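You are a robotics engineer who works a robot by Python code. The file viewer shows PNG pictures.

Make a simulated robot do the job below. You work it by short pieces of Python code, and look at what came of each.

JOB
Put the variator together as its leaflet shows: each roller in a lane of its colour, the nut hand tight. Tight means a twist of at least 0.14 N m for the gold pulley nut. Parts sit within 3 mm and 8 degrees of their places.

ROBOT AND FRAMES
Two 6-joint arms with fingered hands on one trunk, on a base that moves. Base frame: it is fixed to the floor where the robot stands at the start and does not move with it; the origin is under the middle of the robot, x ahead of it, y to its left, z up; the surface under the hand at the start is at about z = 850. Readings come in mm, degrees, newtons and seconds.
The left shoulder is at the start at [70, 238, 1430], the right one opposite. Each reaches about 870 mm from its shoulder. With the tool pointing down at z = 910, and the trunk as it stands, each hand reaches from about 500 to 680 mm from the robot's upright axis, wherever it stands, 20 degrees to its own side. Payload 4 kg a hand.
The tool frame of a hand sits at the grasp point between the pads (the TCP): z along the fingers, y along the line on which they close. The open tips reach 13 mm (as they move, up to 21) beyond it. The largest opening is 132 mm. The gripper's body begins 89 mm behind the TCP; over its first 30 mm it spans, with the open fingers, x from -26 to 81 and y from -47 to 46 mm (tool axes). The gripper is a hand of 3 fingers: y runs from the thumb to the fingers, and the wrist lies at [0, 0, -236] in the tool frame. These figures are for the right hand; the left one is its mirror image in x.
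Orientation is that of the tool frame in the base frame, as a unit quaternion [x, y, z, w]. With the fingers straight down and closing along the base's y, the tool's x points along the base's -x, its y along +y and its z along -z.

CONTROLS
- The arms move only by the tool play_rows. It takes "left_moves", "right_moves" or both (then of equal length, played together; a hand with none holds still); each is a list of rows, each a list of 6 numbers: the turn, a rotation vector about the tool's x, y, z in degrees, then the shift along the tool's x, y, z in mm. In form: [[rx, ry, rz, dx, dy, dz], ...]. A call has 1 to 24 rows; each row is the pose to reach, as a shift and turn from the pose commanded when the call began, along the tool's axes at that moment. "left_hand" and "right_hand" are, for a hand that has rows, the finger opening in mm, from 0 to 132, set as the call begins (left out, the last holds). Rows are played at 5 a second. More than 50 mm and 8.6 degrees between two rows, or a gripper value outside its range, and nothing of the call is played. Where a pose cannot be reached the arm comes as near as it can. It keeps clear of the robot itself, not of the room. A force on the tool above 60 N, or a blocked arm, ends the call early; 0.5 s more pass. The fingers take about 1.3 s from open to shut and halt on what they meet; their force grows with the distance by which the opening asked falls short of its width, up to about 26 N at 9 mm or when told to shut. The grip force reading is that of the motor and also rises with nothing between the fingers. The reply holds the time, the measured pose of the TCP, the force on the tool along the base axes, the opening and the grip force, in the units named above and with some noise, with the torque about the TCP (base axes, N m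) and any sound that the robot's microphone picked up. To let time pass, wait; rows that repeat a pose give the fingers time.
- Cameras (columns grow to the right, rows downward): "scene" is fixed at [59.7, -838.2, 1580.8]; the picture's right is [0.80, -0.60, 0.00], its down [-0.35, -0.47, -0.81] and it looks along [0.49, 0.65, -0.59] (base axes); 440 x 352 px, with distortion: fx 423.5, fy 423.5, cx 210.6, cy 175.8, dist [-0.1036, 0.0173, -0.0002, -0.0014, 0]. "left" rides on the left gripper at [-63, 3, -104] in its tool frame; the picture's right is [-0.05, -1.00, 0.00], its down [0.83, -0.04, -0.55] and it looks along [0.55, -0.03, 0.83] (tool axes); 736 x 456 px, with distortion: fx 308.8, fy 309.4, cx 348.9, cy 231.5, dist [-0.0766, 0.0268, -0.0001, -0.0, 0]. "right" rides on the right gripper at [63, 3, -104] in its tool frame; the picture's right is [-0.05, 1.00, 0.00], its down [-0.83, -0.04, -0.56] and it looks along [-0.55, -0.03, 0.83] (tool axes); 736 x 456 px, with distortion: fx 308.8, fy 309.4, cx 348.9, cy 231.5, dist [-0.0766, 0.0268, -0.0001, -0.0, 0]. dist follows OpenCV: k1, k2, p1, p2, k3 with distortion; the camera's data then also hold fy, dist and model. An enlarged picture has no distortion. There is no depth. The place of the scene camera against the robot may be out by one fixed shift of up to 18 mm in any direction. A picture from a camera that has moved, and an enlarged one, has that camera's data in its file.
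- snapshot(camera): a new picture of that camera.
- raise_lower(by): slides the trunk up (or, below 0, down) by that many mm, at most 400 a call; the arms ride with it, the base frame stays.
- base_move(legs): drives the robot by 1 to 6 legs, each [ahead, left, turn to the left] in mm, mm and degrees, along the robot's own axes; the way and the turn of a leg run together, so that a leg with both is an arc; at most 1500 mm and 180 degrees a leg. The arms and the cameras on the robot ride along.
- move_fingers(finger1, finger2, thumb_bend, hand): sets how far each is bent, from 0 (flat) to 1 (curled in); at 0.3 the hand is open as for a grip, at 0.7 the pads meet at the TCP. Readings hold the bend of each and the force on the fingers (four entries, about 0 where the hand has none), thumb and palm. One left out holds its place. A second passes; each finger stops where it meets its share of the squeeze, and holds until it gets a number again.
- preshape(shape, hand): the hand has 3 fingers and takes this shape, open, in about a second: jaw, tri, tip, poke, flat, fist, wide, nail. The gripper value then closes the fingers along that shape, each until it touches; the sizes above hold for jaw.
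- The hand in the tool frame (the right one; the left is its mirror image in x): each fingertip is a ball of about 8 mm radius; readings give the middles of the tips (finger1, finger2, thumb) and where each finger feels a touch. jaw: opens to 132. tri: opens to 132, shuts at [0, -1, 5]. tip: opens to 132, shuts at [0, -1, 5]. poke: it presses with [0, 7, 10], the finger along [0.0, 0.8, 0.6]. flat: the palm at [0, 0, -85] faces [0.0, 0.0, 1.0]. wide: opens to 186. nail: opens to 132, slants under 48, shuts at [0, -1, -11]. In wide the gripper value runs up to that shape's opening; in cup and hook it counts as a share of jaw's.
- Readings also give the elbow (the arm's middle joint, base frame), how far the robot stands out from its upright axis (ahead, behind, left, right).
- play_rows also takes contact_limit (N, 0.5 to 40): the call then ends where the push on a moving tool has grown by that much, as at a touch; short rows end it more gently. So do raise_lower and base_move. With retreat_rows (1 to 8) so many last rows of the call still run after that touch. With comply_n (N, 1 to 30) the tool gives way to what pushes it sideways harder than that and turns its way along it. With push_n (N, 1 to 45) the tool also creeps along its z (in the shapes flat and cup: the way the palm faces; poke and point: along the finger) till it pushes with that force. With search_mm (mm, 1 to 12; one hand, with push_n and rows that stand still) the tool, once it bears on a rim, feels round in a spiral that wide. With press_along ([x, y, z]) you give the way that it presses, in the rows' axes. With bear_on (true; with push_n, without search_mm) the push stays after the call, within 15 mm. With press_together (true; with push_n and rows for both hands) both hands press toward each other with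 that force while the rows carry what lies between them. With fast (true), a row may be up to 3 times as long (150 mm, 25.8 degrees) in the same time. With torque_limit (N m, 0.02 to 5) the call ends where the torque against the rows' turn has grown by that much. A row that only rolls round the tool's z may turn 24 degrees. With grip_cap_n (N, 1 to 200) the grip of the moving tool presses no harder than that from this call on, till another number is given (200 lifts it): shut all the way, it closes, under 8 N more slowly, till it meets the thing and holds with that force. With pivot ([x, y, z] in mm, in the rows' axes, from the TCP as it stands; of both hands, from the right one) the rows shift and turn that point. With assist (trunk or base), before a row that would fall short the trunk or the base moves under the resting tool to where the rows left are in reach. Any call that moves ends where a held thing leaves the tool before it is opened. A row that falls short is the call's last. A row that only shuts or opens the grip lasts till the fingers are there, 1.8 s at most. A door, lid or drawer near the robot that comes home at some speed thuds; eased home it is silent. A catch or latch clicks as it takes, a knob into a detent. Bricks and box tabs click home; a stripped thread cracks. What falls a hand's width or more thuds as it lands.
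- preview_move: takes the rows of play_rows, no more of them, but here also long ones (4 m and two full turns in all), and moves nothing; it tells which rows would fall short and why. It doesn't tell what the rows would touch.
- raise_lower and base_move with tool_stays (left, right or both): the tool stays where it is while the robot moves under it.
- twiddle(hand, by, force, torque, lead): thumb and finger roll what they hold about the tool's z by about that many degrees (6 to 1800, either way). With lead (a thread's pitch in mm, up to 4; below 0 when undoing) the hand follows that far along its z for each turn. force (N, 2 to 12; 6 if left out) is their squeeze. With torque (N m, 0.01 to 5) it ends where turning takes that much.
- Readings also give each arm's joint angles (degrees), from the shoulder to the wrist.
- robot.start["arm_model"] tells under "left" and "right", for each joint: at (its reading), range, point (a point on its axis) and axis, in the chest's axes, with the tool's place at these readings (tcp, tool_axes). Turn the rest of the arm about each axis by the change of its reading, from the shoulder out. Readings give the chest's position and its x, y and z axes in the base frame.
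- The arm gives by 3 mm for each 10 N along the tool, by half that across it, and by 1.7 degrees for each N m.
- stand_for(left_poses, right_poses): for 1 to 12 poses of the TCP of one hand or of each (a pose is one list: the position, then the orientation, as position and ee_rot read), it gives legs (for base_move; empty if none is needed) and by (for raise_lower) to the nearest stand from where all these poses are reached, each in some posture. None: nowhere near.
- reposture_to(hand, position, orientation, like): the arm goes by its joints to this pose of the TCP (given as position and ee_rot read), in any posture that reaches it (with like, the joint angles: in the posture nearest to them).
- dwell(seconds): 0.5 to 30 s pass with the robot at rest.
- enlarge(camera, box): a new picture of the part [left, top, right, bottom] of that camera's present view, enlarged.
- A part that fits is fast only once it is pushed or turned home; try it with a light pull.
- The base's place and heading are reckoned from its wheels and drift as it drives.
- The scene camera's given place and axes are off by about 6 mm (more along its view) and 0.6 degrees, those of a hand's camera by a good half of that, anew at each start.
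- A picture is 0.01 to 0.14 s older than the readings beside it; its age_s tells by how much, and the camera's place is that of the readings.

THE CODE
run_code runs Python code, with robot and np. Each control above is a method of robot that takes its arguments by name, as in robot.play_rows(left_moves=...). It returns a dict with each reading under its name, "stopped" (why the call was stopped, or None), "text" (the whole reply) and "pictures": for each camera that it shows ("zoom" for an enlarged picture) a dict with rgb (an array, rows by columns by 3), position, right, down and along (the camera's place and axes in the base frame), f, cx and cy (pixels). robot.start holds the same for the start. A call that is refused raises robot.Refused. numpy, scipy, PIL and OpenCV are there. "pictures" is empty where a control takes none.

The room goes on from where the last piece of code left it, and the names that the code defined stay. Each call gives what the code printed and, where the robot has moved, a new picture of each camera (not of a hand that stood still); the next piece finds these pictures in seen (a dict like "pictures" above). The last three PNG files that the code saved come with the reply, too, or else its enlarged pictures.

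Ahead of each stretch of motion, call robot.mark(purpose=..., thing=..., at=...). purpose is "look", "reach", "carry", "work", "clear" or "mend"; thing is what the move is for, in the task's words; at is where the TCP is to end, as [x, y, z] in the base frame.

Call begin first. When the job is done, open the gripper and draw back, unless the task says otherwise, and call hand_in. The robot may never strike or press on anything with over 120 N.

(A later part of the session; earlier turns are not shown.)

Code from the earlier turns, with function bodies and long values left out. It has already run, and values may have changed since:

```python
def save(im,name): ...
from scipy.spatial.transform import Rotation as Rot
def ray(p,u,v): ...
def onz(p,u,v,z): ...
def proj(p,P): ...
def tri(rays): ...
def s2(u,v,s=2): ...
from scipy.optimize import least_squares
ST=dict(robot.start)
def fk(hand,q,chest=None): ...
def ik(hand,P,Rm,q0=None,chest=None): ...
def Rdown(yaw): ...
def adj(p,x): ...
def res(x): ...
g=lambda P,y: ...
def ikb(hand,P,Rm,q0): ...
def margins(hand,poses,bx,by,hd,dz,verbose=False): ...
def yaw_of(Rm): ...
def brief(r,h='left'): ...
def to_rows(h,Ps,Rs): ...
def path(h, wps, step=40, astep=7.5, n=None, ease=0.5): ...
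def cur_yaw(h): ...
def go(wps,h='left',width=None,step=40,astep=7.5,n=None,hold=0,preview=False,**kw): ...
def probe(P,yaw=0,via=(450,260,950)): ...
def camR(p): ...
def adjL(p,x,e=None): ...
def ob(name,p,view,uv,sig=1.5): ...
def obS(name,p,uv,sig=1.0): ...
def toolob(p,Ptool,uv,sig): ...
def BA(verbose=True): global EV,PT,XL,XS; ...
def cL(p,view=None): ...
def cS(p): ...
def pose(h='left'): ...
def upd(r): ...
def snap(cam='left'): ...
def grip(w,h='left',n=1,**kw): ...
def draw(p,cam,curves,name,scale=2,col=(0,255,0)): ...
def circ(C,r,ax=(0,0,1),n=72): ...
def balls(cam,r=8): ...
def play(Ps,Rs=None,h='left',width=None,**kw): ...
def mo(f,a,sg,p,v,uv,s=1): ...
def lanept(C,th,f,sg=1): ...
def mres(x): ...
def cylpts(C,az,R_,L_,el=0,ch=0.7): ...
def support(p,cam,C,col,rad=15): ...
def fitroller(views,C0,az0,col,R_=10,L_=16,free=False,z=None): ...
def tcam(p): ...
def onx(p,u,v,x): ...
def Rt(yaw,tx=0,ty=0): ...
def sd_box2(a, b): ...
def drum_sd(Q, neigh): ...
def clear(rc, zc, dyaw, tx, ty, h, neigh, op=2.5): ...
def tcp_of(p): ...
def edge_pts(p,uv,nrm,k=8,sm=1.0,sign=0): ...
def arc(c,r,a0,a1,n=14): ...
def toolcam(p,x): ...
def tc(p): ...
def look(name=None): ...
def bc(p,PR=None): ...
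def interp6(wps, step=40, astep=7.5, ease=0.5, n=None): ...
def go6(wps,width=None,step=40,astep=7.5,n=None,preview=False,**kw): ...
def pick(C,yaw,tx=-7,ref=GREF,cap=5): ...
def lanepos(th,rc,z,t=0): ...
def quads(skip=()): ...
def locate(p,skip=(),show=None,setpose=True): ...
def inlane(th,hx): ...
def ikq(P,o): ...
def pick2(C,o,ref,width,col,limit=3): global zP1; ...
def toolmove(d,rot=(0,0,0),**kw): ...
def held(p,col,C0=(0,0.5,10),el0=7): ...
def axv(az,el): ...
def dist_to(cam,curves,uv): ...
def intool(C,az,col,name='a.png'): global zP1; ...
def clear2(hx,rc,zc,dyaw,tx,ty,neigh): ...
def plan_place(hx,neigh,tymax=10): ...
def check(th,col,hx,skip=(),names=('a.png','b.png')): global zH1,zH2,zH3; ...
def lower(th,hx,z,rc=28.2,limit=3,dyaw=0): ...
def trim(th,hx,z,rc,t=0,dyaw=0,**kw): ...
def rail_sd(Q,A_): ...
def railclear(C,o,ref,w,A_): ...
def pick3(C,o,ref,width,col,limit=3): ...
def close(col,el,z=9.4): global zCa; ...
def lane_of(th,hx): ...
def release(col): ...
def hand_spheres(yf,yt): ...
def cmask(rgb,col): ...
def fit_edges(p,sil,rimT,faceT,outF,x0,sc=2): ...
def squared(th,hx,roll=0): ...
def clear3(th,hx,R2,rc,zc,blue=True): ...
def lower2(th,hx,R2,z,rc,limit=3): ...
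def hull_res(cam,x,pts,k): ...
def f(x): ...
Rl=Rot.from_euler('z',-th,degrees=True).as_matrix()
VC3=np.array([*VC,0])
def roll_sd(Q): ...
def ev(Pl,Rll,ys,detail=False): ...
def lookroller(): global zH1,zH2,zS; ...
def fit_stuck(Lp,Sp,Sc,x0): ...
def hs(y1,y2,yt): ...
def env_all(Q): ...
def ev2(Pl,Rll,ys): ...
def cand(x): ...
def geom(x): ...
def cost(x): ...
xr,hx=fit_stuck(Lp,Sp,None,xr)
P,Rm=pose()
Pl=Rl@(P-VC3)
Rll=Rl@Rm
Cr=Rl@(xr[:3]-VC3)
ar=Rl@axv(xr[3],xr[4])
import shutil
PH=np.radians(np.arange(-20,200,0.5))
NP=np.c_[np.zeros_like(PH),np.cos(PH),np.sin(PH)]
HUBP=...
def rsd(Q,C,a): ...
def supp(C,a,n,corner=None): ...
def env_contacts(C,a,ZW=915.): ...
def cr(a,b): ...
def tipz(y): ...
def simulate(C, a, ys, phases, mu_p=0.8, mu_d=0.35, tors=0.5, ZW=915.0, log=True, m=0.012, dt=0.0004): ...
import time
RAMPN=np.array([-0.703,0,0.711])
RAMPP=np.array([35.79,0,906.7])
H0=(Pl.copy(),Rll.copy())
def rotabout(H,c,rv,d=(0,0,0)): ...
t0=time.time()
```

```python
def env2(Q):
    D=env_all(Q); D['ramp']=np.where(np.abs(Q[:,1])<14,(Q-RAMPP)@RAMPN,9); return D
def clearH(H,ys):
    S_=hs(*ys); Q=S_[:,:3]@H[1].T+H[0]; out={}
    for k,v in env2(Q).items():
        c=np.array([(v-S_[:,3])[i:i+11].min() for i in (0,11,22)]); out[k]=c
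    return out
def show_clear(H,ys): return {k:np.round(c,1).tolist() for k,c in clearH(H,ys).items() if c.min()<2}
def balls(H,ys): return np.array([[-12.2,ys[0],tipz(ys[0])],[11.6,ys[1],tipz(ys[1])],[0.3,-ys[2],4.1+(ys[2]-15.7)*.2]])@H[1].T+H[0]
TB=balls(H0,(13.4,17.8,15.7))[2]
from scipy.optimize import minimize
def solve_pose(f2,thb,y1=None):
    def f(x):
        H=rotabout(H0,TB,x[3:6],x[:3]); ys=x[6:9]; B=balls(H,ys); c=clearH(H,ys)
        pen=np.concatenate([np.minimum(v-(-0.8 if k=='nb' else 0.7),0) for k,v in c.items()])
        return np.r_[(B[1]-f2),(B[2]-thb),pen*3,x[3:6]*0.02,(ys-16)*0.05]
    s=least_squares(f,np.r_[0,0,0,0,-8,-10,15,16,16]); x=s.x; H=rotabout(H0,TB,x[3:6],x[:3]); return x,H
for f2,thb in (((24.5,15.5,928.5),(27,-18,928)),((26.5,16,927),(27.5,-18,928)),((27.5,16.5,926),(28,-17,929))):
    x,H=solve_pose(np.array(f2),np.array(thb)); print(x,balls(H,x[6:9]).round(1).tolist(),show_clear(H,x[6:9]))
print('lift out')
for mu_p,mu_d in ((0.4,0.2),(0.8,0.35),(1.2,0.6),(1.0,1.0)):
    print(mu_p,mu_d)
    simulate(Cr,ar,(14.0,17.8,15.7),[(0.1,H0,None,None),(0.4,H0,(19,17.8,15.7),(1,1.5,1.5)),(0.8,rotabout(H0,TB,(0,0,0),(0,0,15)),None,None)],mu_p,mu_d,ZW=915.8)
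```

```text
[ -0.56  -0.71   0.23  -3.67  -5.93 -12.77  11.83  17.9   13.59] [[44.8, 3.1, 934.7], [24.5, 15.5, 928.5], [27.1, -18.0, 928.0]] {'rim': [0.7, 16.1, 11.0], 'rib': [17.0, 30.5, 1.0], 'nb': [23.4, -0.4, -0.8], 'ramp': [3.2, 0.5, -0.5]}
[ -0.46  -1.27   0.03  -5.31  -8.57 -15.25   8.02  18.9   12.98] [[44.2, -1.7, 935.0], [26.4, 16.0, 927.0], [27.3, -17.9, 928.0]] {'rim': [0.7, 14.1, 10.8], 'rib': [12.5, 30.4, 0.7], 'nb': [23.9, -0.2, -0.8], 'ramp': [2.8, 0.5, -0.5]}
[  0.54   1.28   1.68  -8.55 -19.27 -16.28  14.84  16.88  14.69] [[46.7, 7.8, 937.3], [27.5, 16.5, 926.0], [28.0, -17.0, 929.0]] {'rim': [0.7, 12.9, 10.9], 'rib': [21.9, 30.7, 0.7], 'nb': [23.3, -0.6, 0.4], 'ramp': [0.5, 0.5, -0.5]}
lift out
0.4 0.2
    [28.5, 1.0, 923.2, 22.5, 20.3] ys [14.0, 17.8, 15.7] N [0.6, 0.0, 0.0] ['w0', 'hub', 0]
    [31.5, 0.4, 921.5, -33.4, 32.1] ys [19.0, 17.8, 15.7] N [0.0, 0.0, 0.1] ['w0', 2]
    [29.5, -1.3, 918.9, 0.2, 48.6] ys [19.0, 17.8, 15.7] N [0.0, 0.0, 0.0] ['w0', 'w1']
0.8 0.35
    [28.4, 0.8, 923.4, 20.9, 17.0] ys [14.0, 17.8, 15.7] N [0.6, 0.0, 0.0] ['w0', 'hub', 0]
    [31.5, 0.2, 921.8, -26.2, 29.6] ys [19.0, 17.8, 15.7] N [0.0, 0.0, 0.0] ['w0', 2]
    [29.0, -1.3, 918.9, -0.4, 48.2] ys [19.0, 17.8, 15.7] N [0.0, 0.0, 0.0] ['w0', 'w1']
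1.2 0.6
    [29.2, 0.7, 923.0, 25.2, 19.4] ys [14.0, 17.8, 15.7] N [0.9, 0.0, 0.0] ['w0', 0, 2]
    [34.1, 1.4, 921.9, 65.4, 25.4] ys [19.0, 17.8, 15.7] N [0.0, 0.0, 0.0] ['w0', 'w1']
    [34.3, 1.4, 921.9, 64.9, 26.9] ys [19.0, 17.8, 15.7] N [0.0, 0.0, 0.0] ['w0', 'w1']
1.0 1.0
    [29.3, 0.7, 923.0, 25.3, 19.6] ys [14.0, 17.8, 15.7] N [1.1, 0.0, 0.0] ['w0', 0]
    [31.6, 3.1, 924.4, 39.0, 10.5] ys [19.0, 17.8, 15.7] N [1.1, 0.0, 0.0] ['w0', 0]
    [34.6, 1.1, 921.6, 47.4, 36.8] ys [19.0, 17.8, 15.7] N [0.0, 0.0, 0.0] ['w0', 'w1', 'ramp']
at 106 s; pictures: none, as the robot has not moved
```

```python
def env2(Q):
    D=env_all(Q); D['ramp']=np.where(np.abs(Q[:,1])<14,(Q-RAMPP)@RAMPN,30); return D
def solve_pose(f2,thb,ys0=(14,17.8,15.7),wy=0.05):
    def f(x):
        H=rotabout(H0,TB,x[3:6],x[:3]); ys=x[6:9]; B=balls(H,ys); c=clearH(H,ys)
        pen=np.concatenate([np.minimum(v-(-0.8 if k=='nb' else 0.7),0) for k,v in c.items()])
        return np.r_[(B[1]-f2),(B[2]-thb),pen*3,x[3:6]*0.02,(ys-ys0)*wy]
    s=least_squares(f,np.r_[0,0,0,0,-8,-10,15,16,16]); x=s.x; H=rotabout(H0,TB,x[3:6],x[:3]); return x,H
Y0=(14.0,17.8,15.7)
for f2,thb in (((26,15.5,927.5),(27,-18,928)),((27.5,16.5,926),(28,-17.5,929)),((28.5,16,925),(28,-17.5,928))):
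    x,H1=solve_pose(np.array(f2),np.array(thb),wy=2); print(x,balls(H1,Y0).round(1).tolist(),show_clear(H1,Y0))
    for mu_p,mu_d in ((0.4,0.2),(0.8,0.35),(1.2,0.6)):
        print(mu_p,mu_d)
        simulate(Cr,ar,Y0,[(0.05,H0,None,None),(0.8,H1,None,None),(0.4,H1,(14,14.5,13),(1,3,3)),(0.6,H1,(14,19,16.5),(1,3,3))],mu_p,mu_d,ZW=915.8)
```

```text
[ -0.1    0.34   1.31  -5.44 -16.98 -14.82  14.    17.6   15.52] [[45.2, 6.1, 937.7], [26.0, 16.5, 927.5], [27.2, -18.9, 928.3]] {'rim': [0.7, 14.6, 10.6], 'rib': [19.9, 31.1, 0.7], 'nb': [23.3, -0.8, -1.0]}
0.4 0.2
    [28.5, 1.0, 923.2, 22.5, 20.3] ys [14.0, 17.8, 15.7] N [0.6, 0.0, 0.0] ['w0', 'hub', 0]
    [30.8, 0.4, 922.2, -14.4, 28.2] ys [14.0, 17.8, 15.7] N [0.0, 0.0, 0.1] ['w0', 1, 2]
    [30.5, 1.3, 923.1, 10.3, 22.9] ys [14.0, 14.5, 13.0] N [0.0, 3.0, 3.4] ['w0', 1, 2]
    [28.7, -1.3, 918.9, -0.2, 48.6] ys [14.0, 19.0, 16.5] N [0.0, 0.0, 0.0] ['w0', 'w1']
0.8 0.35
    [28.4, 0.8, 923.4, 20.9, 17.0] ys [14.0, 17.8, 15.7] N [0.6, 0.0, 0.0] ['w0', 'hub', 0]
    [30.5, 0.2, 922.5, -13.1, 24.1] ys [14.0, 17.8, 15.7] N [0.0, 0.0, 0.0] ['w0', 2]
    [30.2, 0.5, 923.1, -6.4, 20.3] ys [14.0, 15.3, 13.2] N [0.0, 2.9, 3.3] ['w0', 1, 2]
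    [30.4, -0.3, 921.7, -14.1, 30.3] ys [14.0, 19.0, 16.5] N [0.0, 0.0, 0.1] ['w0', 2]
1.2 0.6
    [29.2, 0.7, 923.0, 25.3, 19.4] ys [14.0, 17.8, 15.7] N [0.9, 0.0, 0.0] ['w0', 0, 2]
    [33.1, -0.5, 922.1, -20.5, 24.7] ys [14.0, 17.8, 15.7] N [0.0, 0.1, 0.1] ['w0', 1, 2]
    [32.9, -0.3, 922.5, -14.7, 22.0] ys [14.0, 15.8, 13.7] N [0.0, 3.0, 3.1] ['w0', 1, 2]
    [32.7, -0.9, 921.3, -19.6, 28.8] ys [14.0, 19.0, 16.5] N [0.0, 0.0, 0.1] ['w0', 'w1', 2]
[  0.3    1.18   2.01  -8.99 -19.36 -16.1   14.    17.65  15.57] [[46.1, 7.0, 937.5], [27.5, 17.3, 925.9], [27.6, -18.0, 929.0]] {'rim': [0.7, 12.5, 10.7], 'rib': [21.0, 31.4, 0.6], 'nb': [23.2, -0.8, 0.0]}
0.4 0.2
    [28.5, 1.0, 923.2, 22.5, 20.3] ys [14.0, 17.8, 15.7] N [0.6, 0.0, 0.0] ['w0', 'hub', 0]
    [31.1, 1.2, 922.7, -7.1, 28.2] ys [14.0, 17.8, 15.7] N [0.0, 0.0, 0.1] ['w0', 1, 2]
    [30.9, 1.6, 923.2, 7.5, 22.4] ys [14.0, 15.2, 13.3] N [0.0, 3.0, 3.5] ['w0', 1, 2]
    [29.7, -1.3, 918.9, 0.3, 48.6] ys [14.0, 19.0, 16.5] N [0.0, 0.0, 0.0] ['w0', 'w1']
0.8 0.35
    [28.4, 0.8, 923.4, 20.9, 17.0] ys [14.0, 17.8, 15.7] N [0.6, 0.0, 0.0] ['w0', 'hub', 0]
    [30.9, 1.0, 922.9, -4.5, 25.3] ys [14.0, 17.8, 15.7] N [0.0, 0.0, 0.2] ['w0', 2]
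    [30.6, 1.4, 923.3, 0.1, 21.7] ys [14.0, 15.5, 13.5] N [0.0, 2.7, 3.4] ['w0', 1, 2]
    [31.1, 0.4, 922.0, -19.1, 30.9] ys [14.0, 19.0, 16.5] N [0.0, 0.0, 0.1] ['w0', 2]
1.2 0.6
    [29.2, 0.7, 923.0, 25.3, 19.4] ys [14.0, 17.8, 15.7] N [0.9, 0.0, 0.0] ['w0', 0, 2]
    [30.9, 1.4, 923.2, 24.7, 21.1] ys [14.0, 17.8, 15.7] N [0.0, 0.0, 0.5] ['w0', 2]
    [30.8, 1.8, 923.6, 27.0, 18.8] ys [14.0, 15.9, 13.8] N [0.0, 2.4, 3.2] ['w0', 1, 2]
    [31.4, -0.7, 919.5, 9.5, 48.0] ys [14.0, 19.0, 16.5] N [0.0, 0.0, 0.0] ['w0', 'w1', 'ramp']
[  0.09   1.07   1.15  -9.07 -21.15 -18.05  14.01  17.59  15.51] [[46.3, 6.3, 937.3], [28.6, 17.1, 925.1], [27.4, -18.2, 928.1]] {'rim': [0.7, 11.7, 10.8], 'rib': [20.4, 31.1, 0.6], 'nb': [23.4, -0.7, -0.9]}
0.4 0.2
    [28.5, 1.0, 923.2, 22.5, 20.3] ys [14.0, 17.8, 15.7] N [0.6, 0.0, 0.0] ['w0', 'hub', 0]
    [31.4, 1.2, 922.5, 0.8, 30.2] ys [14.0, 17.8, 15.7] N [0.0, 0.2, 0.3] ['w0', 1, 2]
    [31.3, 1.3, 922.9, 8.7, 24.6] ys [14.0, 15.4, 13.7] N [0.0, 2.9, 3.6] ['w0', 1, 2]
    [28.8, -1.3, 918.9, 0.5, 48.6] ys [14.0, 19.0, 16.5] N [0.0, 0.0, 0.0] ['w0', 'w1']
0.8 0.35
    [28.4, 0.8, 923.4, 20.9, 17.0] ys [14.0, 17.8, 15.7] N [0.6, 0.0, 0.0] ['w0', 'hub', 0]
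    [30.9, 1.2, 922.7, -0.0, 28.3] ys [14.0, 17.8, 15.7] N [0.0, 0.1, 0.3] ['w0', 1, 2]
    [30.7, 1.3, 923.1, 4.3, 24.3] ys [14.0, 15.9, 13.8] N [0.0, 2.6, 3.4] ['w0', 1, 2]
    [31.3, 0.5, 921.9, -19.4, 32.4] ys [14.0, 19.0, 16.5] N [0.0, 0.0, 0.1] ['w0', 1, 2]
1.2 0.6
    [29.2, 0.7, 923.0, 25.3, 19.4] ys [14.0, 17.8, 15.7] N [0.9, 0.0, 0.0] ['w0', 0, 2]
    [31.2, 1.2, 922.7, 20.3, 26.5] ys [14.0, 17.8, 15.7] N [0.0, 0.0, 0.6] ['w0', 2]
    [31.1, 1.4, 923.0, 22.8, 24.0] ys [14.0, 16.2, 14.1] N [0.0, 2.3, 3.2] ['w0', 1, 2]
    [31.5, -0.7, 919.6, 10.5, 47.9] ys [14.0, 19.0, 16.5] N [0.0, 0.0, 0.0] ['w0', 'w1', 'ramp']
at 106 s; pictures: none, as the robot has not moved
```

```python
def st2(st): return np.array(st[:3]),np.array([-np.sin(np.radians(st[3]))*np.cos(np.radians(st[4])),np.cos(np.radians(st[3]))*np.cos(np.radians(st[4])),np.sin(np.radians(st[4]))])
def wall_gaps(C,a,ZW=915.5):
    na=NP@a; sp=NP@C-7*np.abs(na)-9.4*np.sqrt(np.maximum(1-na*na,0))-0.5
    return [float((sp-(np.maximum(NP[:,1]*t0,NP[:,1]*t1)+np.where(NP[:,2]>=0,NP[:,2]*ZW,NP[:,2]*800))).max()) for t0,t1 in ((9.2,10.6),(-10.6,-9.2))]
def bottoms(C,a):
    u=np.array([0,0,1.])-a[2]*a; u/=np.linalg.norm(u); return C+7.3*a-9.7*u,C-7.3*a-9.7*u
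def plan3(H,ys,C,a,tilt=10,show=False):
    def f(x):
        Rr=Rot.from_rotvec(np.radians(x[3:])).as_matrix(); H2=rotabout(H,C,x[3:],x[:3]); C2=C+x[:3]; a2=Rr@a; c=clearH(H2,ys)
        pen=np.concatenate([np.minimum(v-(-0.8 if k=='nb' else 0.5),0) for k,v in c.items()]); b1,b2=bottoms(C2,a2); g=wall_gaps(C2,a2)
        hub=rsd(HUBP,C2,a2)[0]; ramp=(supp(C2,a2,RAMPN)-RAMPP)@RAMPN
        return np.r_[pen*3,(b1[1]-7.2)*2,max(b1[2]-914,0)*0.7,np.degrees(a2[0])*0.12,(np.degrees(np.arcsin(a2[2]))-tilt)*0.1,np.minimum(np.array(g)-0.5,0)*3,min(hub-0.3,0)*3,min(ramp-0.5,0)*3,x[3:]*0.02,x[0]*0.05]
    s=least_squares(f,np.r_[0,-3,1,-8,0,0],diff_step=1e-3); x=s.x; H2=rotabout(H,C,x[3:],x[:3]); a2=Rot.from_rotvec(np.radians(x[3:])).as_matrix()@a
    if show: print('plan',x,'bottoms',bottoms(C+x[:3],a2),'yaw %.1f tilt %.1f'%(np.degrees(np.arctan2(-a2[0],a2[1])),np.degrees(np.arcsin(a2[2]))),show_clear(H2,ys),balls(H2,ys).round(1).tolist())
    return x,H2
def mend_sim(H1,ypre,ypinch,mu_p,mu_d,tors=0.5,log=False,C=None,a=None):
    C=Cr if C is None else C; a=ar if a is None else a
    ph=[(0.05,H0,None,None),(0.25,H0,ypre,(1,1,1)),(0.8,H1,None,None),(0.4,H1,ypinch,(1,3,3))]
    r=simulate(C,a,Y0,ph,mu_p,mu_d,tors,ZW=915.8,log=False); C2,a2=st2(r[-1]); ys=(ypinch[0],ypinch[1]+0.5,ypinch[2]+0.3)
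    x,H2=plan3(H1,ys,C2,a2,show=log)
    r=simulate(C,a,Y0,ph+[(0.7,H2,None,None),(0.6,H2,(ypinch[0],20,18),(1,3,3))],mu_p,mu_d,tors,ZW=915.8,log=False)
    print(mu_p,mu_d,[np.round(v,1).tolist() for v in r[2:]])
for f2,thb in (((26,15.5,927.5),(27,-18,928)),((27.5,16.5,926),(28,-17.5,929))):
    ypre=(14,16.8,15); x,H1=solve_pose(np.array(f2),np.array(thb),ys0=ypre,wy=2); print(x,balls(H1,ypre).round(1).tolist(),show_clear(H1,ypre))
    for mu_p,mu_d in ((0.4,0.2),(0.8,0.35),(1.2,0.6),(1.0,1.0)):
        mend_sim(H1,ypre,(14,14,13.5),mu_p,mu_d,log=True)
```

```text
[ -0.16   0.47   1.04  -5.12 -17.24 -15.53  14.    16.76  14.97] [[45.4, 6.0, 937.7], [26.0, 15.7, 927.5], [27.2, -18.1, 928.3]] {'rim': [0.7, 15.0, 10.9], 'rib': [19.8, 30.3, 0.9], 'nb': [23.5, -0.4, -0.9]}
plan [ -0.67  -2.53  -0.55 -11.64  -1.9  -10.61] bottoms (array([ 29.54,   7.24, 914.2 ]), array([ 29.52,  -7.14, 911.67])) yaw -0.1 tilt 10.0 {'rim': [0.5, 11.8, 14.0], 'wall': [13.0, 0.5, 9.0], 'nb': [23.2, -0.7, -0.8]} [[45.2, 3.5, 936.7], [26.8, 12.3, 924.3], [23.4, -17.2, 931.5]]
0.4 0.2 [[30.4, 1.2, 922.9, 2.6, 26.7], [30.2, 0.9, 923.0, 10.3, 21.7], [28.3, -1.4, 916.2, 1.8, 12.6], [29.6, -1.4, 914.9, 0.8, 0.0]]
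plan [ 1.11 -2.19 -0.98 -9.25 -4.13 -3.33] bottoms (array([ 30.99,   7.22, 914.13]), array([ 30.82,  -7.12, 911.43])) yaw -0.7 tilt 10.7 {'rim': [0.5, 14.3, 10.7], 'rib': [19.2, 26.5, 0.5], 'wall': [12.5, 0.5, 8.3], 'nb': [22.8, -0.8, 0.3]} [[45.8, 5.2, 936.9], [26.8, 12.0, 924.2], [27.0, -17.9, 930.3]]
0.8 0.35 [[30.2, 0.8, 923.0, -3.5, 23.2], [29.8, 0.4, 923.3, 1.5, 20.0], [30.8, -1.8, 922.3, -1.3, 10.5], [29.7, -1.3, 914.9, -1.7, 0.0]]
plan [  1.22  -2.82  -0.51 -11.9   -0.58 -26.72] bottoms (array([ 31.28,   7.23, 914.27]), array([ 31.6 ,  -7.24, 912.31])) yaw 1.3 tilt 7.7 {'rim': [0.5, 5.7, 17.2], 'wall': [13.9, 0.5, 7.9], 'nb': [27.5, 4.6, -0.8]} [[47.5, -1.3, 936.9], [32.4, 12.2, 924.5], [20.8, -15.1, 931.6]]
1.2 0.6 [[30.5, 1.5, 923.2, 26.2, 20.9], [30.2, 1.5, 923.4, 28.7, 19.2], [29.8, -0.6, 922.3, -14.8, 21.2], [27.7, -1.9, 919.0, -0.1, 43.3]]
plan [  1.3   -2.51  -0.45 -10.99  -0.14 -29.59] bottoms (array([ 31.31,   7.21, 914.22]), array([ 31.66,  -7.31, 912.71])) yaw 1.4 tilt 5.9 {'rim': [0.5, 5.1, 18.2], 'wall': [13.6, 0.9, 7.2], 'nb': [27.1, 5.5, -0.8]} [[47.6, -2.0, 937.0], [33.2, 12.4, 924.7], [20.2, -14.4, 931.4]]
1.0 1.0 [[30.3, 1.3, 923.3, 29.3, 18.3], [30.2, 1.5, 923.6, 31.7, 16.4], [29.7, 0.1, 922.3, -18.9, 23.3], [29.6, -0.3, 921.8, -27.0, 26.7]]
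[  0.45   1.26   1.78  -8.71 -19.53 -16.45  14.    16.82  15.02] [[46.3, 6.9, 937.5], [27.5, 16.4, 926.0], [27.8, -17.3, 929.0]] {'rim': [0.7, 13.0, 10.9], 'rib': [21.0, 30.6, 0.7], 'nb': [23.4, -0.6, 0.3]}
plan [  0.23  -2.86  -0.93  -9.37  -2.92 -15.06] bottoms (array([ 32.76,   7.45, 914.17]), array([ 32.49,  -6.95, 911.83])) yaw -1.1 tilt 9.2 {'rim': [0.5, 7.7, 14.1], 'wall': [13.4, 0.4, 8.1], 'nb': [24.7, 0.8, -0.8]} [[47.0, 2.6, 936.5], [30.2, 12.7, 923.0], [23.6, -16.1, 930.8]]
0.4 0.2 [[32.4, 1.7, 923.2, 7.6, 23.9], [32.4, 1.6, 923.5, 13.6, 18.8], [33.3, -1.8, 918.4, -1.2, 4.4], [29.7, -1.2, 914.9, 1.9, 0.0]]
plan [ 0.   -3.28 -0.27 -5.7  -0.96 -8.36] bottoms (array([ 31.52,   7.38, 915.5 ]), array([ 30.92,  -6.82, 912.14])) yaw -2.4 tilt 13.3 {'rim': [0.5, 12.3, 11.8], 'rib': [17.3, 25.7, 1.9], 'wall': [13.5, 0.4, 8.8], 'nb': [24.9, 1.0, -0.6]} [[46.8, 2.8, 937.0], [28.5, 11.7, 924.7], [25.4, -18.1, 930.7]]
0.8 0.35 [[31.3, 1.4, 923.2, 1.1, 22.5], [31.1, 1.3, 923.5, 5.7, 19.0], [31.0, -2.0, 923.1, -3.7, 13.1], [29.8, -1.2, 914.9, -0.7, -0.0]]
plan [  0.    -4.6    0.48  -7.58   1.6  -18.48] bottoms (array([ 31.47,   7.23, 916.53]), array([ 31.57,  -6.77, 912.41])) yaw 0.4 tilt 16.4 {'rim': [0.5, 9.0, 14.2], 'wall': [14.3, 0.4, 10.0], 'nb': [27.8, 3.9, -0.6]} [[47.7, -0.9, 937.1], [30.8, 10.8, 925.2], [22.8, -17.8, 932.3]]
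1.2 0.6 [[31.6, 1.9, 923.0, 16.2, 26.1], [31.5, 2.1, 923.3, 20.0, 23.6], [31.4, -2.6, 923.4, -1.3, 15.9], [29.8, 0.6, 915.2, -6.6, 2.4]]
plan [  5.83  -2.85   0.2   -6.87 -18.16 -27.89] bottoms (array([ 36.48,   7.29, 914.98]), array([ 37.03,  -7.14, 912.84])) yaw 2.2 tilt 8.4 {'wall': [18.7, 0.4, 6.0], 'nb': [29.1, 7.3, -0.8], 'ramp': [7.0, 1.9, 21.1]} [[48.4, -0.7, 941.7], [38.4, 12.3, 924.4], [24.3, -14.4, 928.9]]
1.0 1.0 [[31.1, 1.5, 923.1, 23.2, 21.2], [31.0, 1.5, 923.3, 26.4, 19.5], [32.9, 0.3, 921.6, -34.4, 26.4], [28.8, -1.4, 918.9, 0.4, 47.2]]
at 106 s; pictures: none, as the robot has not moved
```

```python
def plan3(H,ys,C,a,tilt=10,show=False,wyaw=0.04,wrot=0.04):
    def f(x):
        Rr=Rot.from_rotvec(np.radians(x[3:])).as_matrix(); H2=rotabout(H,C,x[3:],x[:3]); C2=C+x[:3]; a2=Rr@a; c=clearH(H2,ys)
        pen=np.concatenate([np.minimum(v-(-0.8 if k=='nb' else 0.5),0) for k,v in c.items()]); b1,b2=bottoms(C2,a2); g=wall_gaps(C2,a2)
        hub=rsd(HUBP,C2,a2)[0]; ramp=(supp(C2,a2,RAMPN)-RAMPP)@RAMPN
        return np.r_[pen*3,(b1[1]-7.2)*2,max(b1[2]-914,0)*0.7,np.degrees(a2[0])*wyaw,(np.degrees(np.arcsin(a2[2]))-tilt)*0.1,np.minimum(np.array(g)-0.3,0)*3,min(hub-0.3,0)*3,min(ramp-0.5,0)*3,x[3:]*wrot,x[0]*0.05]
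    s=least_squares(f,np.r_[0,-3,1,-8,0,0],diff_step=1e-3); x=s.x; H2=rotabout(H,C,x[3:],x[:3]); a2=Rot.from_rotvec(np.radians(x[3:])).as_matrix()@a
    if show: print('plan',x,'bottoms',bottoms(C+x[:3],a2),'yaw %.1f tilt %.1f'%(np.degrees(np.arctan2(-a2[0],a2[1])),np.degrees(np.arcsin(a2[2]))),show_clear(H2,ys),balls(H2,ys).round(1).tolist())
    return x,H2
t0=time.time()
for f2,thb,ypre in (((27.5,16.5,926),(28,-17.5,929),(14,16.8,15)),((29.5,16.5,925),(28,-17.3,928.5),(14,16.8,15)),((29,16.5,925),(28.5,-17,927),(14,16.8,15))):
    x,H1=solve_pose(np.array(f2),np.array(thb),ys0=ypre,wy=2); print(x,balls(H1,ypre).round(1).tolist(),show_clear(H1,ypre))
    for mu_p,mu_d in ((0.5,0.3),(0.8,0.5),(1.2,0.3),(1.2,0.6),(1.0,1.0)):
        mend_sim(H1,ypre,(14,14,13.5),mu_p,mu_d,tors=1.0)
print(time.time()-t0)
```

```text
[  0.45   1.26   1.78  -8.71 -19.53 -16.45  14.    16.82  15.02] [[46.3, 6.9, 937.5], [27.5, 16.4, 926.0], [27.8, -17.3, 929.0]] {'rim': [0.7, 13.0, 10.9], 'rib': [21.0, 30.6, 0.7], 'nb': [23.4, -0.6, 0.3]}
0.5 0.3 [[31.4, 1.7, 923.3, 8.8, 22.1], [31.4, 1.6, 923.6, 13.1, 18.0], [32.8, -2.1, 919.0, 1.7, 11.8], [29.2, -1.4, 914.9, -0.2, -0.0]]
0.8 0.5 [[30.6, 1.7, 923.1, 9.4, 23.7], [30.6, 1.8, 923.5, 13.2, 20.7], [27.9, -2.3, 923.5, 5.8, 13.5], [29.6, 0.3, 914.9, -2.8, -0.0]]
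1.2 0.3 [[31.6, 1.6, 923.3, 6.3, 21.7], [31.3, 1.4, 923.6, 10.3, 18.1], [28.0, -1.1, 922.8, -6.3, 7.9], [29.6, 0.1, 914.9, 2.5, -0.0]]
1.2 0.6 [[30.6, 1.7, 923.2, 11.7, 22.4], [30.6, 1.9, 923.5, 15.2, 19.9], [28.1, -2.1, 923.5, 7.7, 12.7], [29.2, 0.7, 914.9, 2.9, 0.5]]
1.0 1.0 [[30.4, 1.4, 923.3, 20.2, 18.5], [30.3, 1.5, 923.6, 22.7, 16.9], [30.8, -0.5, 922.3, -0.4, 21.6], [29.3, -1.9, 919.1, 2.1, 41.2]]
[  0.08   1.49   1.27  -9.44 -23.77 -20.01  13.99  16.81  15.  ] [[46.6, 6.2, 938.1], [29.4, 16.5, 925.1], [27.5, -17.1, 928.5]] {'rim': [0.7, 11.3, 10.8], 'rib': [20.4, 30.3, 0.6], 'nb': [23.9, -0.0, -0.5]}
0.5 0.3 [[32.9, 1.5, 923.3, 7.3, 21.5], [32.8, 1.6, 923.7, 11.1, 17.6], [33.2, -2.1, 919.3, 1.6, 10.0], [29.9, -1.3, 914.9, -0.0, 0.0]]
0.8 0.5 [[31.2, 1.5, 922.8, -0.7, 26.0], [31.3, 1.6, 923.1, 3.4, 23.6], [30.6, -2.8, 923.4, -3.0, 14.6], [29.6, 0.5, 915.1, -7.3, 1.8]]
1.2 0.3 [[33.6, 1.3, 923.3, 2.4, 21.0], [33.3, 1.2, 923.6, 6.6, 17.3], [32.6, -1.9, 923.0, -1.5, 13.1], [29.0, -0.2, 914.9, 8.0, 0.0]]
1.2 0.6 [[31.2, 1.5, 922.7, -1.4, 25.5], [31.2, 1.7, 923.1, 2.5, 23.3], [30.6, -2.8, 923.5, -3.0, 14.4], [29.3, 0.4, 915.0, -8.4, 0.9]]
1.0 1.0 [[30.8, 1.2, 922.9, 11.1, 22.4], [30.7, 1.1, 923.0, 14.4, 21.2], [33.0, -1.1, 922.8, 5.9, 13.5], [28.8, 0.6, 914.9, -0.4, -0.0]]
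[  0.87   1.78   0.01  -7.1  -24.61 -18.24  13.99  16.72  14.94] [[46.3, 6.9, 937.9], [28.8, 17.0, 924.9], [28.2, -16.8, 927.3]] {'rim': [0.7, 11.9, 10.4], 'rib': [20.9, 30.8, 0.6], 'nb': [23.3, -0.7, -0.9]}
0.5 0.3 [[33.2, 2.1, 923.3, 13.0, 23.2], [33.1, 2.4, 923.7, 16.2, 19.6], [35.5, -2.2, 921.0, -1.7, 8.0], [28.9, -0.6, 914.9, 0.7, 0.0]]
0.8 0.5 [[31.4, 1.9, 922.7, 2.1, 28.9], [31.4, 1.9, 922.9, 6.3, 26.8], [30.2, -2.9, 923.4, 1.0, 13.5], [30.2, 0.5, 915.2, -1.7, 2.3]]
1.2 0.3 [[33.7, 2.0, 923.3, 9.4, 22.9], [33.6, 2.2, 923.7, 13.4, 19.1], [36.1, -1.5, 922.8, -2.4, 11.8], [28.6, 0.2, 914.9, 4.2, 0.0]]
1.2 0.6 [[31.4, 1.8, 922.7, 2.2, 27.6], [31.3, 1.9, 922.9, 6.3, 26.0], [30.1, -2.9, 923.8, 1.8, 16.0], [29.9, 0.6, 915.2, 0.3, 2.9]]
1.0 1.0 [[30.8, 1.4, 922.8, 19.1, 21.9], [30.6, 1.1, 922.8, 22.1, 21.6], [32.3, -0.9, 921.9, 3.9, 10.2], [29.3, 1.3, 914.9, 1.5, 0.0]]
122.28331184387207
at 106 s; pictures: none, as the robot has not moved
```

```python
def H2base(H): return Rl.T@H[0]+VC3,Rl.T@H[1]
def Hpath(Ha,Hb,n,piv=None):
    rv_=Rot.from_matrix(Hb[1]@Ha[1].T).as_rotvec(); piv=np.zeros(3) if piv is None else np.array(piv,float); pa=Ha[0]+Ha[1]@piv; pb=Hb[0]+Hb[1]@piv; out=[]
    for s in np.arange(1,n+1)/n:
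        R_=Rot.from_rotvec(rv_*s).as_matrix()@Ha[1]; out.append((pa+(pb-pa)*s-R_@piv,R_))
    return out
ypre=(14,16.8,15); x,H1=solve_pose(np.array((29.5,16.5,925)),np.array((28,-17.3,928.5)),ys0=ypre,wy=2)
path=Hpath(H0,H1,8,[0,0,5])
for H in path: print(balls(H,ypre).round(1).tolist(),show_clear(H,ypre))
Pb=[H2base(H) for H in path]
print(robot.preview_move(left_moves=to_rows('left',[p for p,r in Pb],[r for p,r in Pb]))['text'])
```

```text
[[41.7, 8.8, 934.7], [18.7, 14.1, 930.3], [27.3, -18.5, 927.6]] {'rib': [21.6, 31.4, 0.6], 'nb': [18.3, -0.6, -1.0]}
[[42.5, 8.4, 935.1], [20.1, 14.6, 929.4], [27.4, -18.4, 927.8]] {'rib': [21.4, 31.3, 0.6], 'nb': [19.3, -1.7, -0.8]}
[[43.3, 8.0, 935.5], [21.5, 15.1, 928.6], [27.4, -18.2, 928.0]] {'rim': [1.4, 18.8, 10.5], 'rib': [21.2, 31.2, 0.7], 'nb': [20.2, -1.6, -0.6]}
[[44.1, 7.6, 936.0], [23.0, 15.5, 927.8], [27.4, -18.0, 928.1]] {'rim': [0.5, 17.3, 10.8], 'rib': [21.0, 31.0, 0.7], 'nb': [21.2, -1.9, -0.5]}
[[44.8, 7.2, 936.5], [24.5, 15.8, 927.1], [27.4, -17.8, 928.3]] {'rim': [-0.2, 15.9, 10.9], 'rib': [20.8, 30.9, 0.8], 'nb': [21.9, -1.7, -0.5]}
[[45.5, 6.9, 937.0], [26.1, 16.1, 926.4], [27.4, -17.6, 928.4]] {'rim': [0.0, 14.4, 11.0], 'rib': [20.7, 30.7, 0.9], 'nb': [22.7, -1.0, -0.5]}
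[[46.1, 6.5, 937.6], [27.7, 16.4, 925.7], [27.5, -17.3, 928.4]] {'rim': [0.9, 12.9, 11.1], 'rib': [20.5, 30.5, 0.9], 'nb': [23.4, -0.7, -0.5]}
[[46.6, 6.2, 938.1], [29.4, 16.5, 925.1], [27.5, -17.1, 928.5]] {'rim': [0.7, 11.3, 10.8], 'rib': [20.4, 30.3, 0.6], 'nb': [23.9, -0.0, -0.5]}
left hand would fall short: row 7, 8 (row 7: joint 5 at its end (1 is at the shoulder); short by 2.0 mm and 3.0 degrees; no clear posture reaches the last pose from here; it does with the base -100.0 mm ahead and 0.0 to the left; it does with the tool turned by [2.0, -15.0, 2.0] degrees about the base axes; with assist the robot looks for a place from which the rows are in reach)
left fingertips at the last pose, as now bent (base frame): [[431.0, -32.0, 939.0], [451.0, -36.0, 925.0], [438.0, -3.0, 929.0]]
at 106 s; pictures: scene
```

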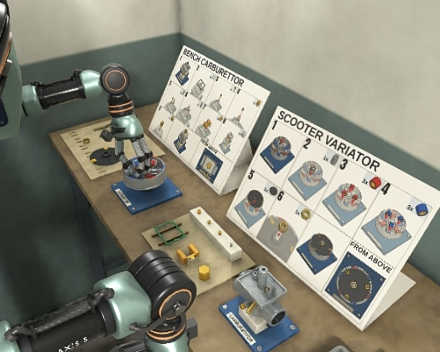

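```python
q_now=np.array(ST['left_joint angles'])
def j6(H):
    q,e,_=ik('left',*H2base(H),q_now); return q[5]
print(j6(H0),[round(j6(H),1) for H in path])
# linear model of j6 in the tool's z
Z=[];J=[]
rng=np.random.default_rng(0)
for i in range(40):
    H=rotabout(H0,TB,rng.uniform([-22,-28,-35],[3,0,0])); Z.append(np.r_[1,H[1][:2,2],H[1][0,2]**2,H[1][1,2]**2,H[1][0,2]*H[1][1,2]]); J.append(j6(H))
cj=np.linalg.lstsq(np.array(Z),np.array(J),rcond=None)[0]; print(cj,np.abs(np.array(Z)@cj-J).max())
def j6l(H): z=H[1][:2,2]; return cj@np.r_[1,z,z[0]**2,z[1]**2,z[0]*z[1]]
def tipz(y): return 5.2+(y-13.4)*0.33
def hs(y1,y2,yt):
    S_=[]
    for x_,y in ((-12.2,y1),(11.6,y2)):
        ang=np.radians(32-(y-14)*0.55); z=tipz(y)
        for s in np.linspace(0,1,8): S_.append((x_,y+24.7*np.sin(ang)*s,z-24.7*np.cos(ang)*s,7.7+0.8*s))
        for dx in (-3.9,0,3.9): S_.append((x_+dx,y-0.3+(y-14)*.08,z+7.5,1.3))
    return np.vstack([S_,hand_spheres(0,yt)[22:]])
def solve_pose(f2,thb,ys0=(14,17.8,15.7),wy=2,jl=-112):
    def f(x):
        H=rotabout(H0,TB,x[3:6],x[:3]); ys=x[6:9]; B=balls(H,ys); c=clearH(H,ys)
        pen=np.concatenate([np.minimum(v-(-0.8 if k=='nb' else 0.5),0) for k,v in c.items()])
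        return np.r_[(B[1]-f2),(B[2]-thb),pen*3,x[3:6]*0.02,(ys-ys0)*wy,min(j6l(H)-jl,0)*2]
    s=least_squares(f,np.r_[0,0,0,0,-8,-10,15,16,16]); x=s.x; H=rotabout(H0,TB,x[3:6],x[:3]); return x,H
for f2,thb,ypre in (((29.5,16.5,925),(28,-17.3,928.5),(14,16.8,15)),((29.5,16.5,925),(28,-17.3,927),(14,16.8,15)),((29.5,16.5,925),(27,-17.3,929),(14,17.8,15))):
    x,H1=solve_pose(np.array(f2),np.array(thb),ys0=ypre); print(x,balls(H1,ypre).round(1).tolist(),show_clear(H1,ypre),j6l(H1))
```

```text
-93.14380420572527 [np.float64(-97.1), np.float64(-101.0), np.float64(-104.7), np.float64(-108.2), np.float64(-111.6), np.float64(-114.7), np.float64(-117.6), np.float64(-120.2)]
[-101.6   -36.35   46.36   10.1    50.36   -6.15] 0.5371652311320645
[ -1.02   0.59   0.97  -7.56 -11.92 -15.62  13.06  17.22  14.57] [[45.6, 6.1, 935.1], [25.5, 15.8, 926.5], [26.4, -18.0, 928.2]] {'rim': [-0.8, 13.8, 11.7], 'rib': [20.0, 30.2, 1.7], 'nb': [22.7, -0.9, -1.3]} -112.15766558772366
[ -1.03   0.73   0.64  -7.15 -12.17 -15.89  13.02  17.18  14.59] [[45.7, 6.1, 935.1], [25.6, 16.0, 926.4], [26.4, -17.8, 927.9]] {'rim': [-0.9, 13.6, 11.8], 'rib': [20.1, 30.3, 1.7], 'nb': [22.7, -0.9, -1.4]} -112.0710210943306
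[ -1.84   0.48   2.16 -10.37  -7.85 -16.91  13.18  18.07  14.56] [[46.0, 5.6, 933.9], [26.0, 16.6, 926.2], [25.6, -18.1, 929.4]] {'rim': [-0.7, 12.1, 12.3], 'nb': [23.0, -0.9, -1.3]} -112.09968331347514
at 106 s; pictures: none, as the robot has not moved
```

```python
def plan3(H,ys,C,a,tilt=10,show=False,wyaw=0.04,wrot=0.04,bt=7.2):
    def f(x):
        Rr=Rot.from_rotvec(np.radians(x[3:])).as_matrix(); H2=rotabout(H,C,x[3:],x[:3]); C2=C+x[:3]; a2=Rr@a; c=clearH(H2,ys)
        pen=np.concatenate([np.minimum(v-(-0.8 if k=='nb' else 0.5),0) for k,v in c.items()]); b1,b2=bottoms(C2,a2); g=wall_gaps(C2,a2)
        hub=rsd(HUBP,C2,a2)[0]; ramp=(supp(C2,a2,RAMPN)-RAMPP)@RAMPN
        return np.r_[pen*3,(b1[1]-bt)*2,max(b1[2]-914,0)*0.7,np.degrees(a2[0])*wyaw,(np.degrees(np.arcsin(a2[2]))-tilt)*0.1,np.minimum(np.array(g)-0.3,0)*3,min(hub-0.3,0)*3,min(ramp-0.5,0)*3,x[3:]*wrot,x[0]*0.05,min(j6l(H2)+113,0)*2]
    s=least_squares(f,np.r_[0,-3,1,-8,0,0],diff_step=1e-3); x=s.x; H2=rotabout(H,C,x[3:],x[:3]); a2=Rot.from_rotvec(np.radians(x[3:])).as_matrix()@a
    if show: print('plan',x,'bottoms',np.round(bottoms(C+x[:3],a2),1).tolist(),'yaw %.1f tilt %.1f'%(np.degrees(np.arctan2(-a2[0],a2[1])),np.degrees(np.arcsin(a2[2]))),show_clear(H2,ys),balls(H2,ys).round(1).tolist())
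    return x,H2
def solve_pose(f2,thb,ys0=(14,17.8,15.7),jl=-113):
    def f(x):
        H=rotabout(H0,TB,x[3:6],x[:3]); B=balls(H,ys0); c=clearH(H,ys0)
        pen=np.concatenate([np.minimum(v-(-1.2 if k=='nb' else 0.2),0) for k,v in c.items()])
        return np.r_[(B[1]-f2),(B[2]-thb),pen*8,x[3:6]*0.02,min(j6l(H)-jl,0)*2]
    s=least_squares(f,np.r_[0,0,0,0,-8,-10]); x=s.x; H=rotabout(H0,TB,x[3:6],x[:3]); return x,H
t0=time.time()
for f2,thb,ypre in (((28,16,925.5),(28,-17.3,928.5),(13.6,16.8,15)),):
    x,H1=solve_pose(np.array(f2),np.array(thb),ys0=ypre); print(x,balls(H1,ypre).round(1).tolist(),show_clear(H1,ypre),j6l(H1))
    for mu_p,mu_d in ((0.5,0.3),(0.8,0.5),(1.2,0.3),(1.2,0.6),(1.0,1.0)):
        mend_sim(H1,ypre,(4,14,13.5),mu_p,mu_d,tors=1.0,log=True)
print(time.time()-t0)
```

```text
[  0.9    1.1    0.48  -5.1  -16.98 -16.11] [[46.6, 6.0, 937.2], [27.4, 16.3, 927.0], [28.3, -17.5, 927.7]] {'rim': [0.2, 12.7, 10.4], 'rib': [20.2, 30.2, 0.2], 'nb': [24.3, 0.4, -0.4]} -113.19062878106995
plan [ -1.82  -4.15  -0.94 -11.27  17.45  -5.26] bottoms [[28.8, 7.2, 914.8], [29.6, -6.9, 911.2]] yaw 3.4 tilt 14.5 {'rim': [0.5, 10.7, 10.5], 'rib': [8.4, 25.1, 0.5], 'wall': [9.9, 0.5, 9.8], 'nb': [21.8, 2.0, 0.7]} [[44.6, -6.1, 934.0], [26.9, 10.9, 924.8], [27.2, -18.9, 931.5]]
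0.5 0.3 [[31.2, 1.9, 923.1, 10.8, 26.9], [31.1, 1.9, 923.3, 15.3, 22.8], [29.2, -1.6, 916.8, 0.4, 21.3], [30.0, 0.6, 914.9, 0.1, 0.3]]
plan [ -2.24  -4.34  -0.72 -12.25  18.88  -4.66] bottoms [[27.5, 7.2, 915.1], [28.7, -6.9, 911.4]] yaw 4.7 tilt 14.9 {'rim': [0.5, 10.7, 10.5], 'rib': [8.4, 25.1, 0.6], 'wall': [9.6, 0.4, 10.1], 'nb': [21.7, 1.7, 0.8]} [[44.5, -6.0, 933.7], [26.3, 10.7, 924.8], [27.1, -19.0, 931.8]]
0.8 0.5 [[30.6, 1.8, 923.0, 13.2, 26.0], [30.5, 2.0, 923.3, 16.8, 23.5], [28.1, -2.4, 922.4, 5.4, 14.1], [29.1, 0.3, 914.9, 2.2, 0.1]]
plan [ -1.71  -3.92  -0.98 -10.64  16.85  -5.  ] bottoms [[29.1, 7.2, 914.7], [29.2, -6.9, 911.2]] yaw 0.5 tilt 14.0 {'rim': [0.5, 10.9, 10.5], 'rib': [8.5, 25.3, 0.5], 'wall': [9.8, 0.5, 9.4], 'nb': [21.9, 2.0, 0.5]} [[44.6, -5.9, 934.0], [26.9, 11.1, 924.8], [27.2, -18.8, 931.1]]
1.2 0.3 [[31.0, 1.8, 923.1, 7.0, 26.4], [30.9, 1.7, 923.3, 11.5, 22.9], [29.0, -2.2, 922.2, 1.0, 14.1], [29.4, -0.1, 914.9, -3.6, 0.0]]
plan [ -1.89  -4.33  -0.67 -11.69  18.04  -6.44] bottoms [[27.7, 7.2, 915.2], [29.0, -6.8, 911.3]] yaw 5.3 tilt 15.6 {'rim': [0.5, 10.2, 10.7], 'rib': [7.9, 24.9, 0.8], 'wall': [9.8, 0.4, 10.1], 'nb': [21.5, 2.3, 0.6]} [[44.6, -6.5, 934.0], [27.1, 10.7, 924.8], [26.8, -19.0, 931.7]]
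1.2 0.6 [[30.6, 1.8, 923.0, 15.4, 25.6], [30.5, 1.9, 923.3, 19.0, 23.4], [28.4, -2.4, 922.4, 5.8, 15.0], [29.4, 0.5, 915.1, 0.9, 1.8]]
plan [ -1.5   -3.27  -0.97 -10.31  18.56 -16.51] bottoms [[27.5, 7.3, 914.6], [29.0, -6.8, 911.0]] yaw 5.8 tilt 14.3 {'rim': [0.5, 6.3, 13.5], 'wall': [9.2, 0.5, 8.7], 'nb': [20.1, 4.3, -0.8]} [[44.1, -8.3, 933.5], [29.9, 11.7, 924.1], [24.4, -17.5, 931.2]]
1.0 1.0 [[30.1, 1.3, 923.1, 26.4, 19.5], [30.0, 1.2, 923.2, 28.7, 18.7], [28.7, -1.8, 921.7, 7.8, 12.3], [29.1, 0.1, 915.0, -10.3, 1.3]]
38.511149406433105
at 106 s; pictures: none, as the robot has not moved
```

```python
print(ST['left_position'],pose()[0])
Pkeep=pose()
robot.mark(purpose='mend',thing='blue roller',at=[float(v) for v in H2base(H1)[0]])
r=upd(robot.move_fingers(finger1=0.667,finger2=0.645,thumb_bend=0.665,hand='left')); brief(r)
print(ST['left_bend'],ST['left_fingertips'],ST['left_finger forces'],ST.get('left_touch'))
lookroller()
```

```text
[443.3, -14.4, 934.5] [442.75 -14.41 934.67]
t 107.4 stop None P [443.5 -14.8 934.4] yaw -156.2 z [-0.024, -0.273, -0.962] F [-0.9, 0.1, 2.2] T [0.02, 0.02, 0.04] w 17.2 gf 1.2 q [-15.6, 16.8, 0.0, 113.5, 31.8, -93.1, -47.8]
[0.66, 0.64, 0.66] [[-12.2, 14.9, 4.6], [11.2, 17.8, 6.9], [0.5, -15.7, 4.1]] [0.6, 0.6, 0.1, 0.1, 1.3, 0.0] [[-5.9, 11.6, 7.8], [13.2, 17.6, 15.8], [4.0, -20.0, 6.0]]
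locate n 101 med mm 0.118 corr [0.18, 0.31, -0.41, 0.45, -0.14, 0.03]
at 108 s; pictures: scene, a.png, b.png
```

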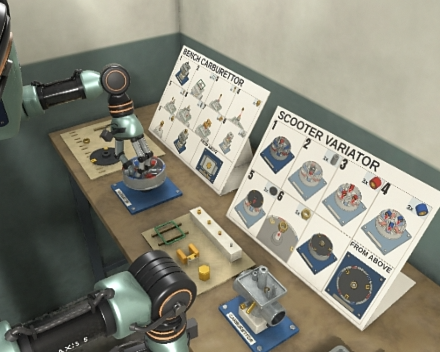

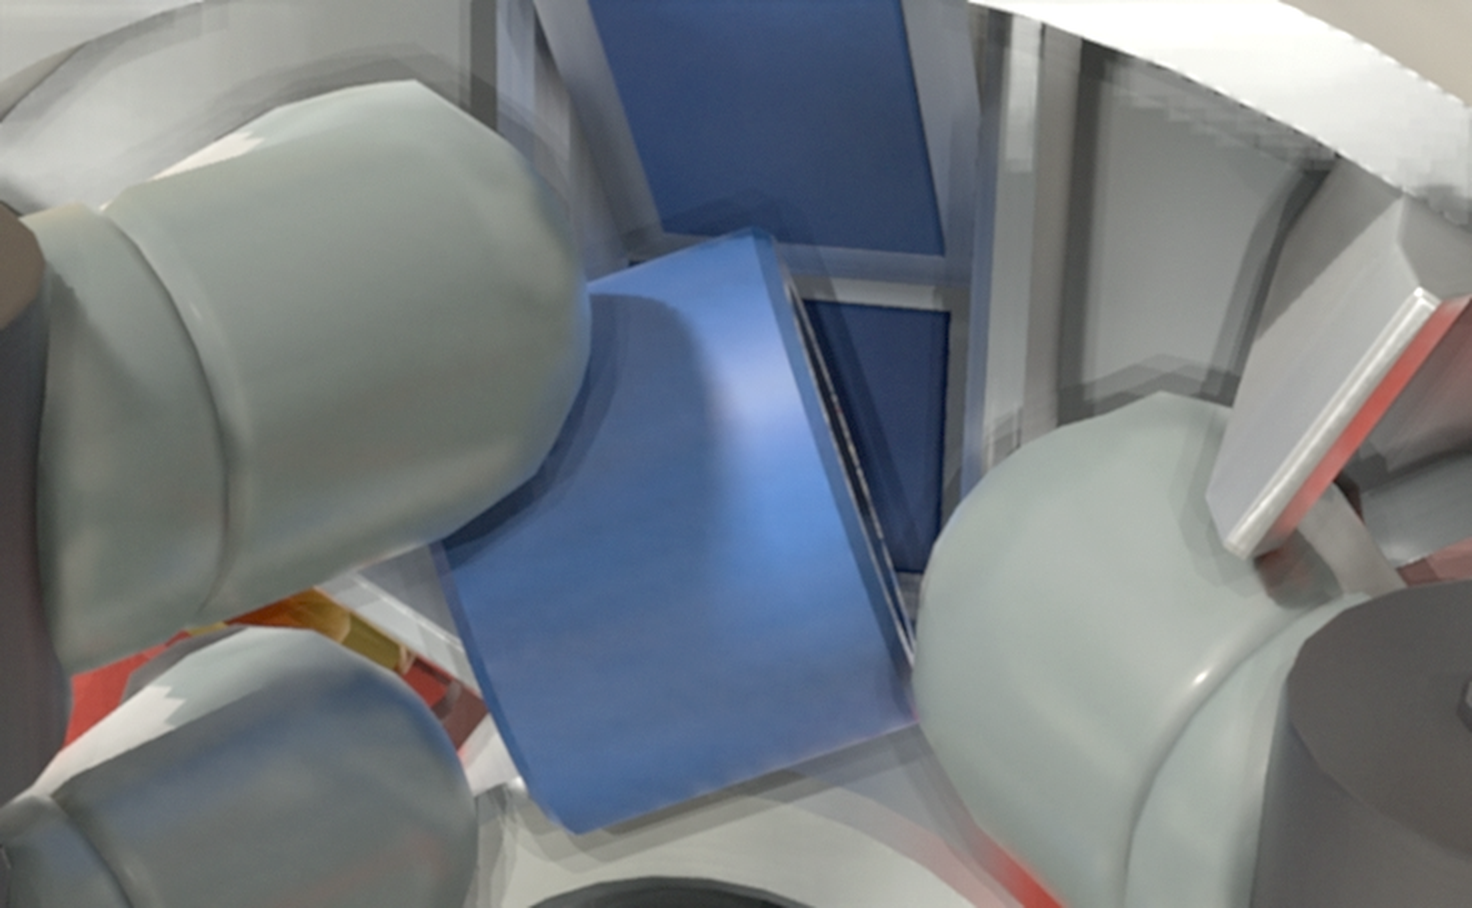

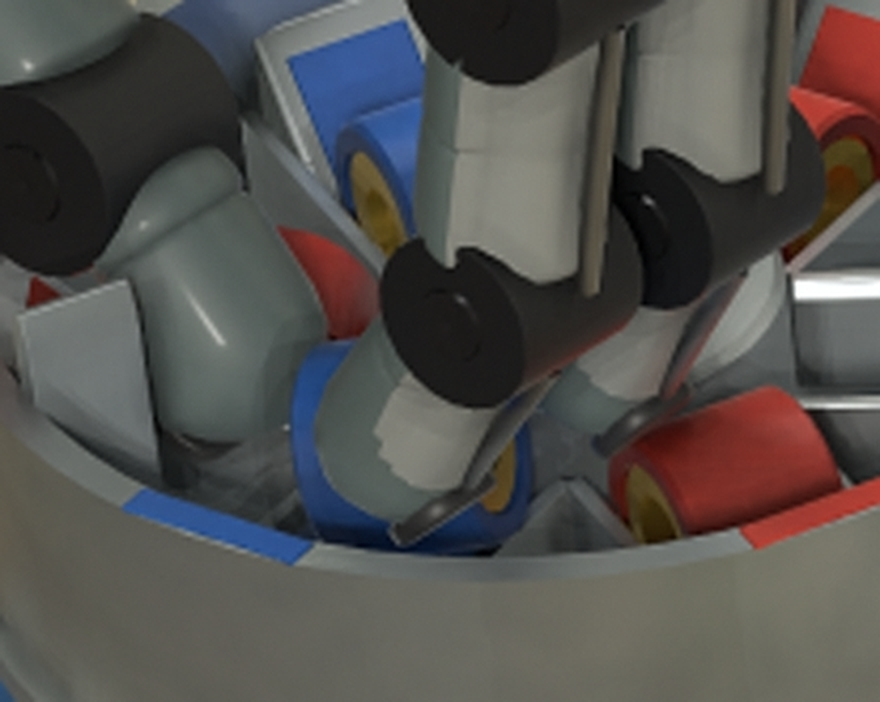

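```python
Lp=[(590,284),(755,228),(778,245),(802,305),(862,475),(913,650),(918,722),(750,778),(580,833),(550,808),(482,690),(432,545)]
Sp=[(292,420),(297,375),(322,345),(302,505),(531,450),(524,505)]
xr,hx=fit_stuck(Lp,Sp,None,xr)
def refresh():
    global Pl,Rll,Cr,ar,H0,TB,Y0,q_now
    P,Rm=pose(); Pl=Rl@(P-VC3); Rll=Rl@Rm; Cr=Rl@(xr[:3]-VC3); ar=Rl@axv(xr[3],xr[4]); H0=(Pl.copy(),Rll.copy()); ft=np.array(ST['left_fingertips'])
    Y0=(ft[0,1],ft[1,1],-ft[2,1]); TB=balls(H0,Y0)[2]; q_now=np.array(ST['left_joint angles'])
    print('balls',(ft@Rll.T+Pl).round(1).tolist(),'bottoms',np.round(bottoms(Cr,ar),1).tolist(),'gaps',np.round(wall_gaps(Cr,ar,915),1),'hub %.1f'%rsd(HUBP,Cr,ar)[0],'to roller',[round(rsd((ft@Rll.T+Pl)[j:j+1],Cr,ar)[0]-(7.7,7.7,8.6)[j],1) for j in range(3)],show_clear(H0,Y0))
refresh()
```

```text
[-0.2, -0.2, -0.0, 0.1, 0.1, 0.1, -0.1, 0.0, 0.0, 0.3, 0.2, 0.2, 0.4, 0.0, -0.3, 0.2, -0.1, 0.2]
lane [ 28.66   1.5  923.65] daz 20.9 el 13.9
in tool [ 0.57  3.52 11.91 68.13 -4.04]
balls [[40.7, 10.0, 935.0], [18.0, 14.9, 930.5], [27.0, -19.0, 926.7]] bottoms [[25.3, 10.3, 916.0], [30.4, -2.9, 912.5]] gaps [0.4 2.8] hub 0.3 to roller [np.float64(-0.1), np.float64(2.3), np.float64(1.4)] {'rib': [23.1, 32.6, 0.5], 'nb': [16.7, -1.0, -1.5]}
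at 108 s; pictures: a.png, b.png
```

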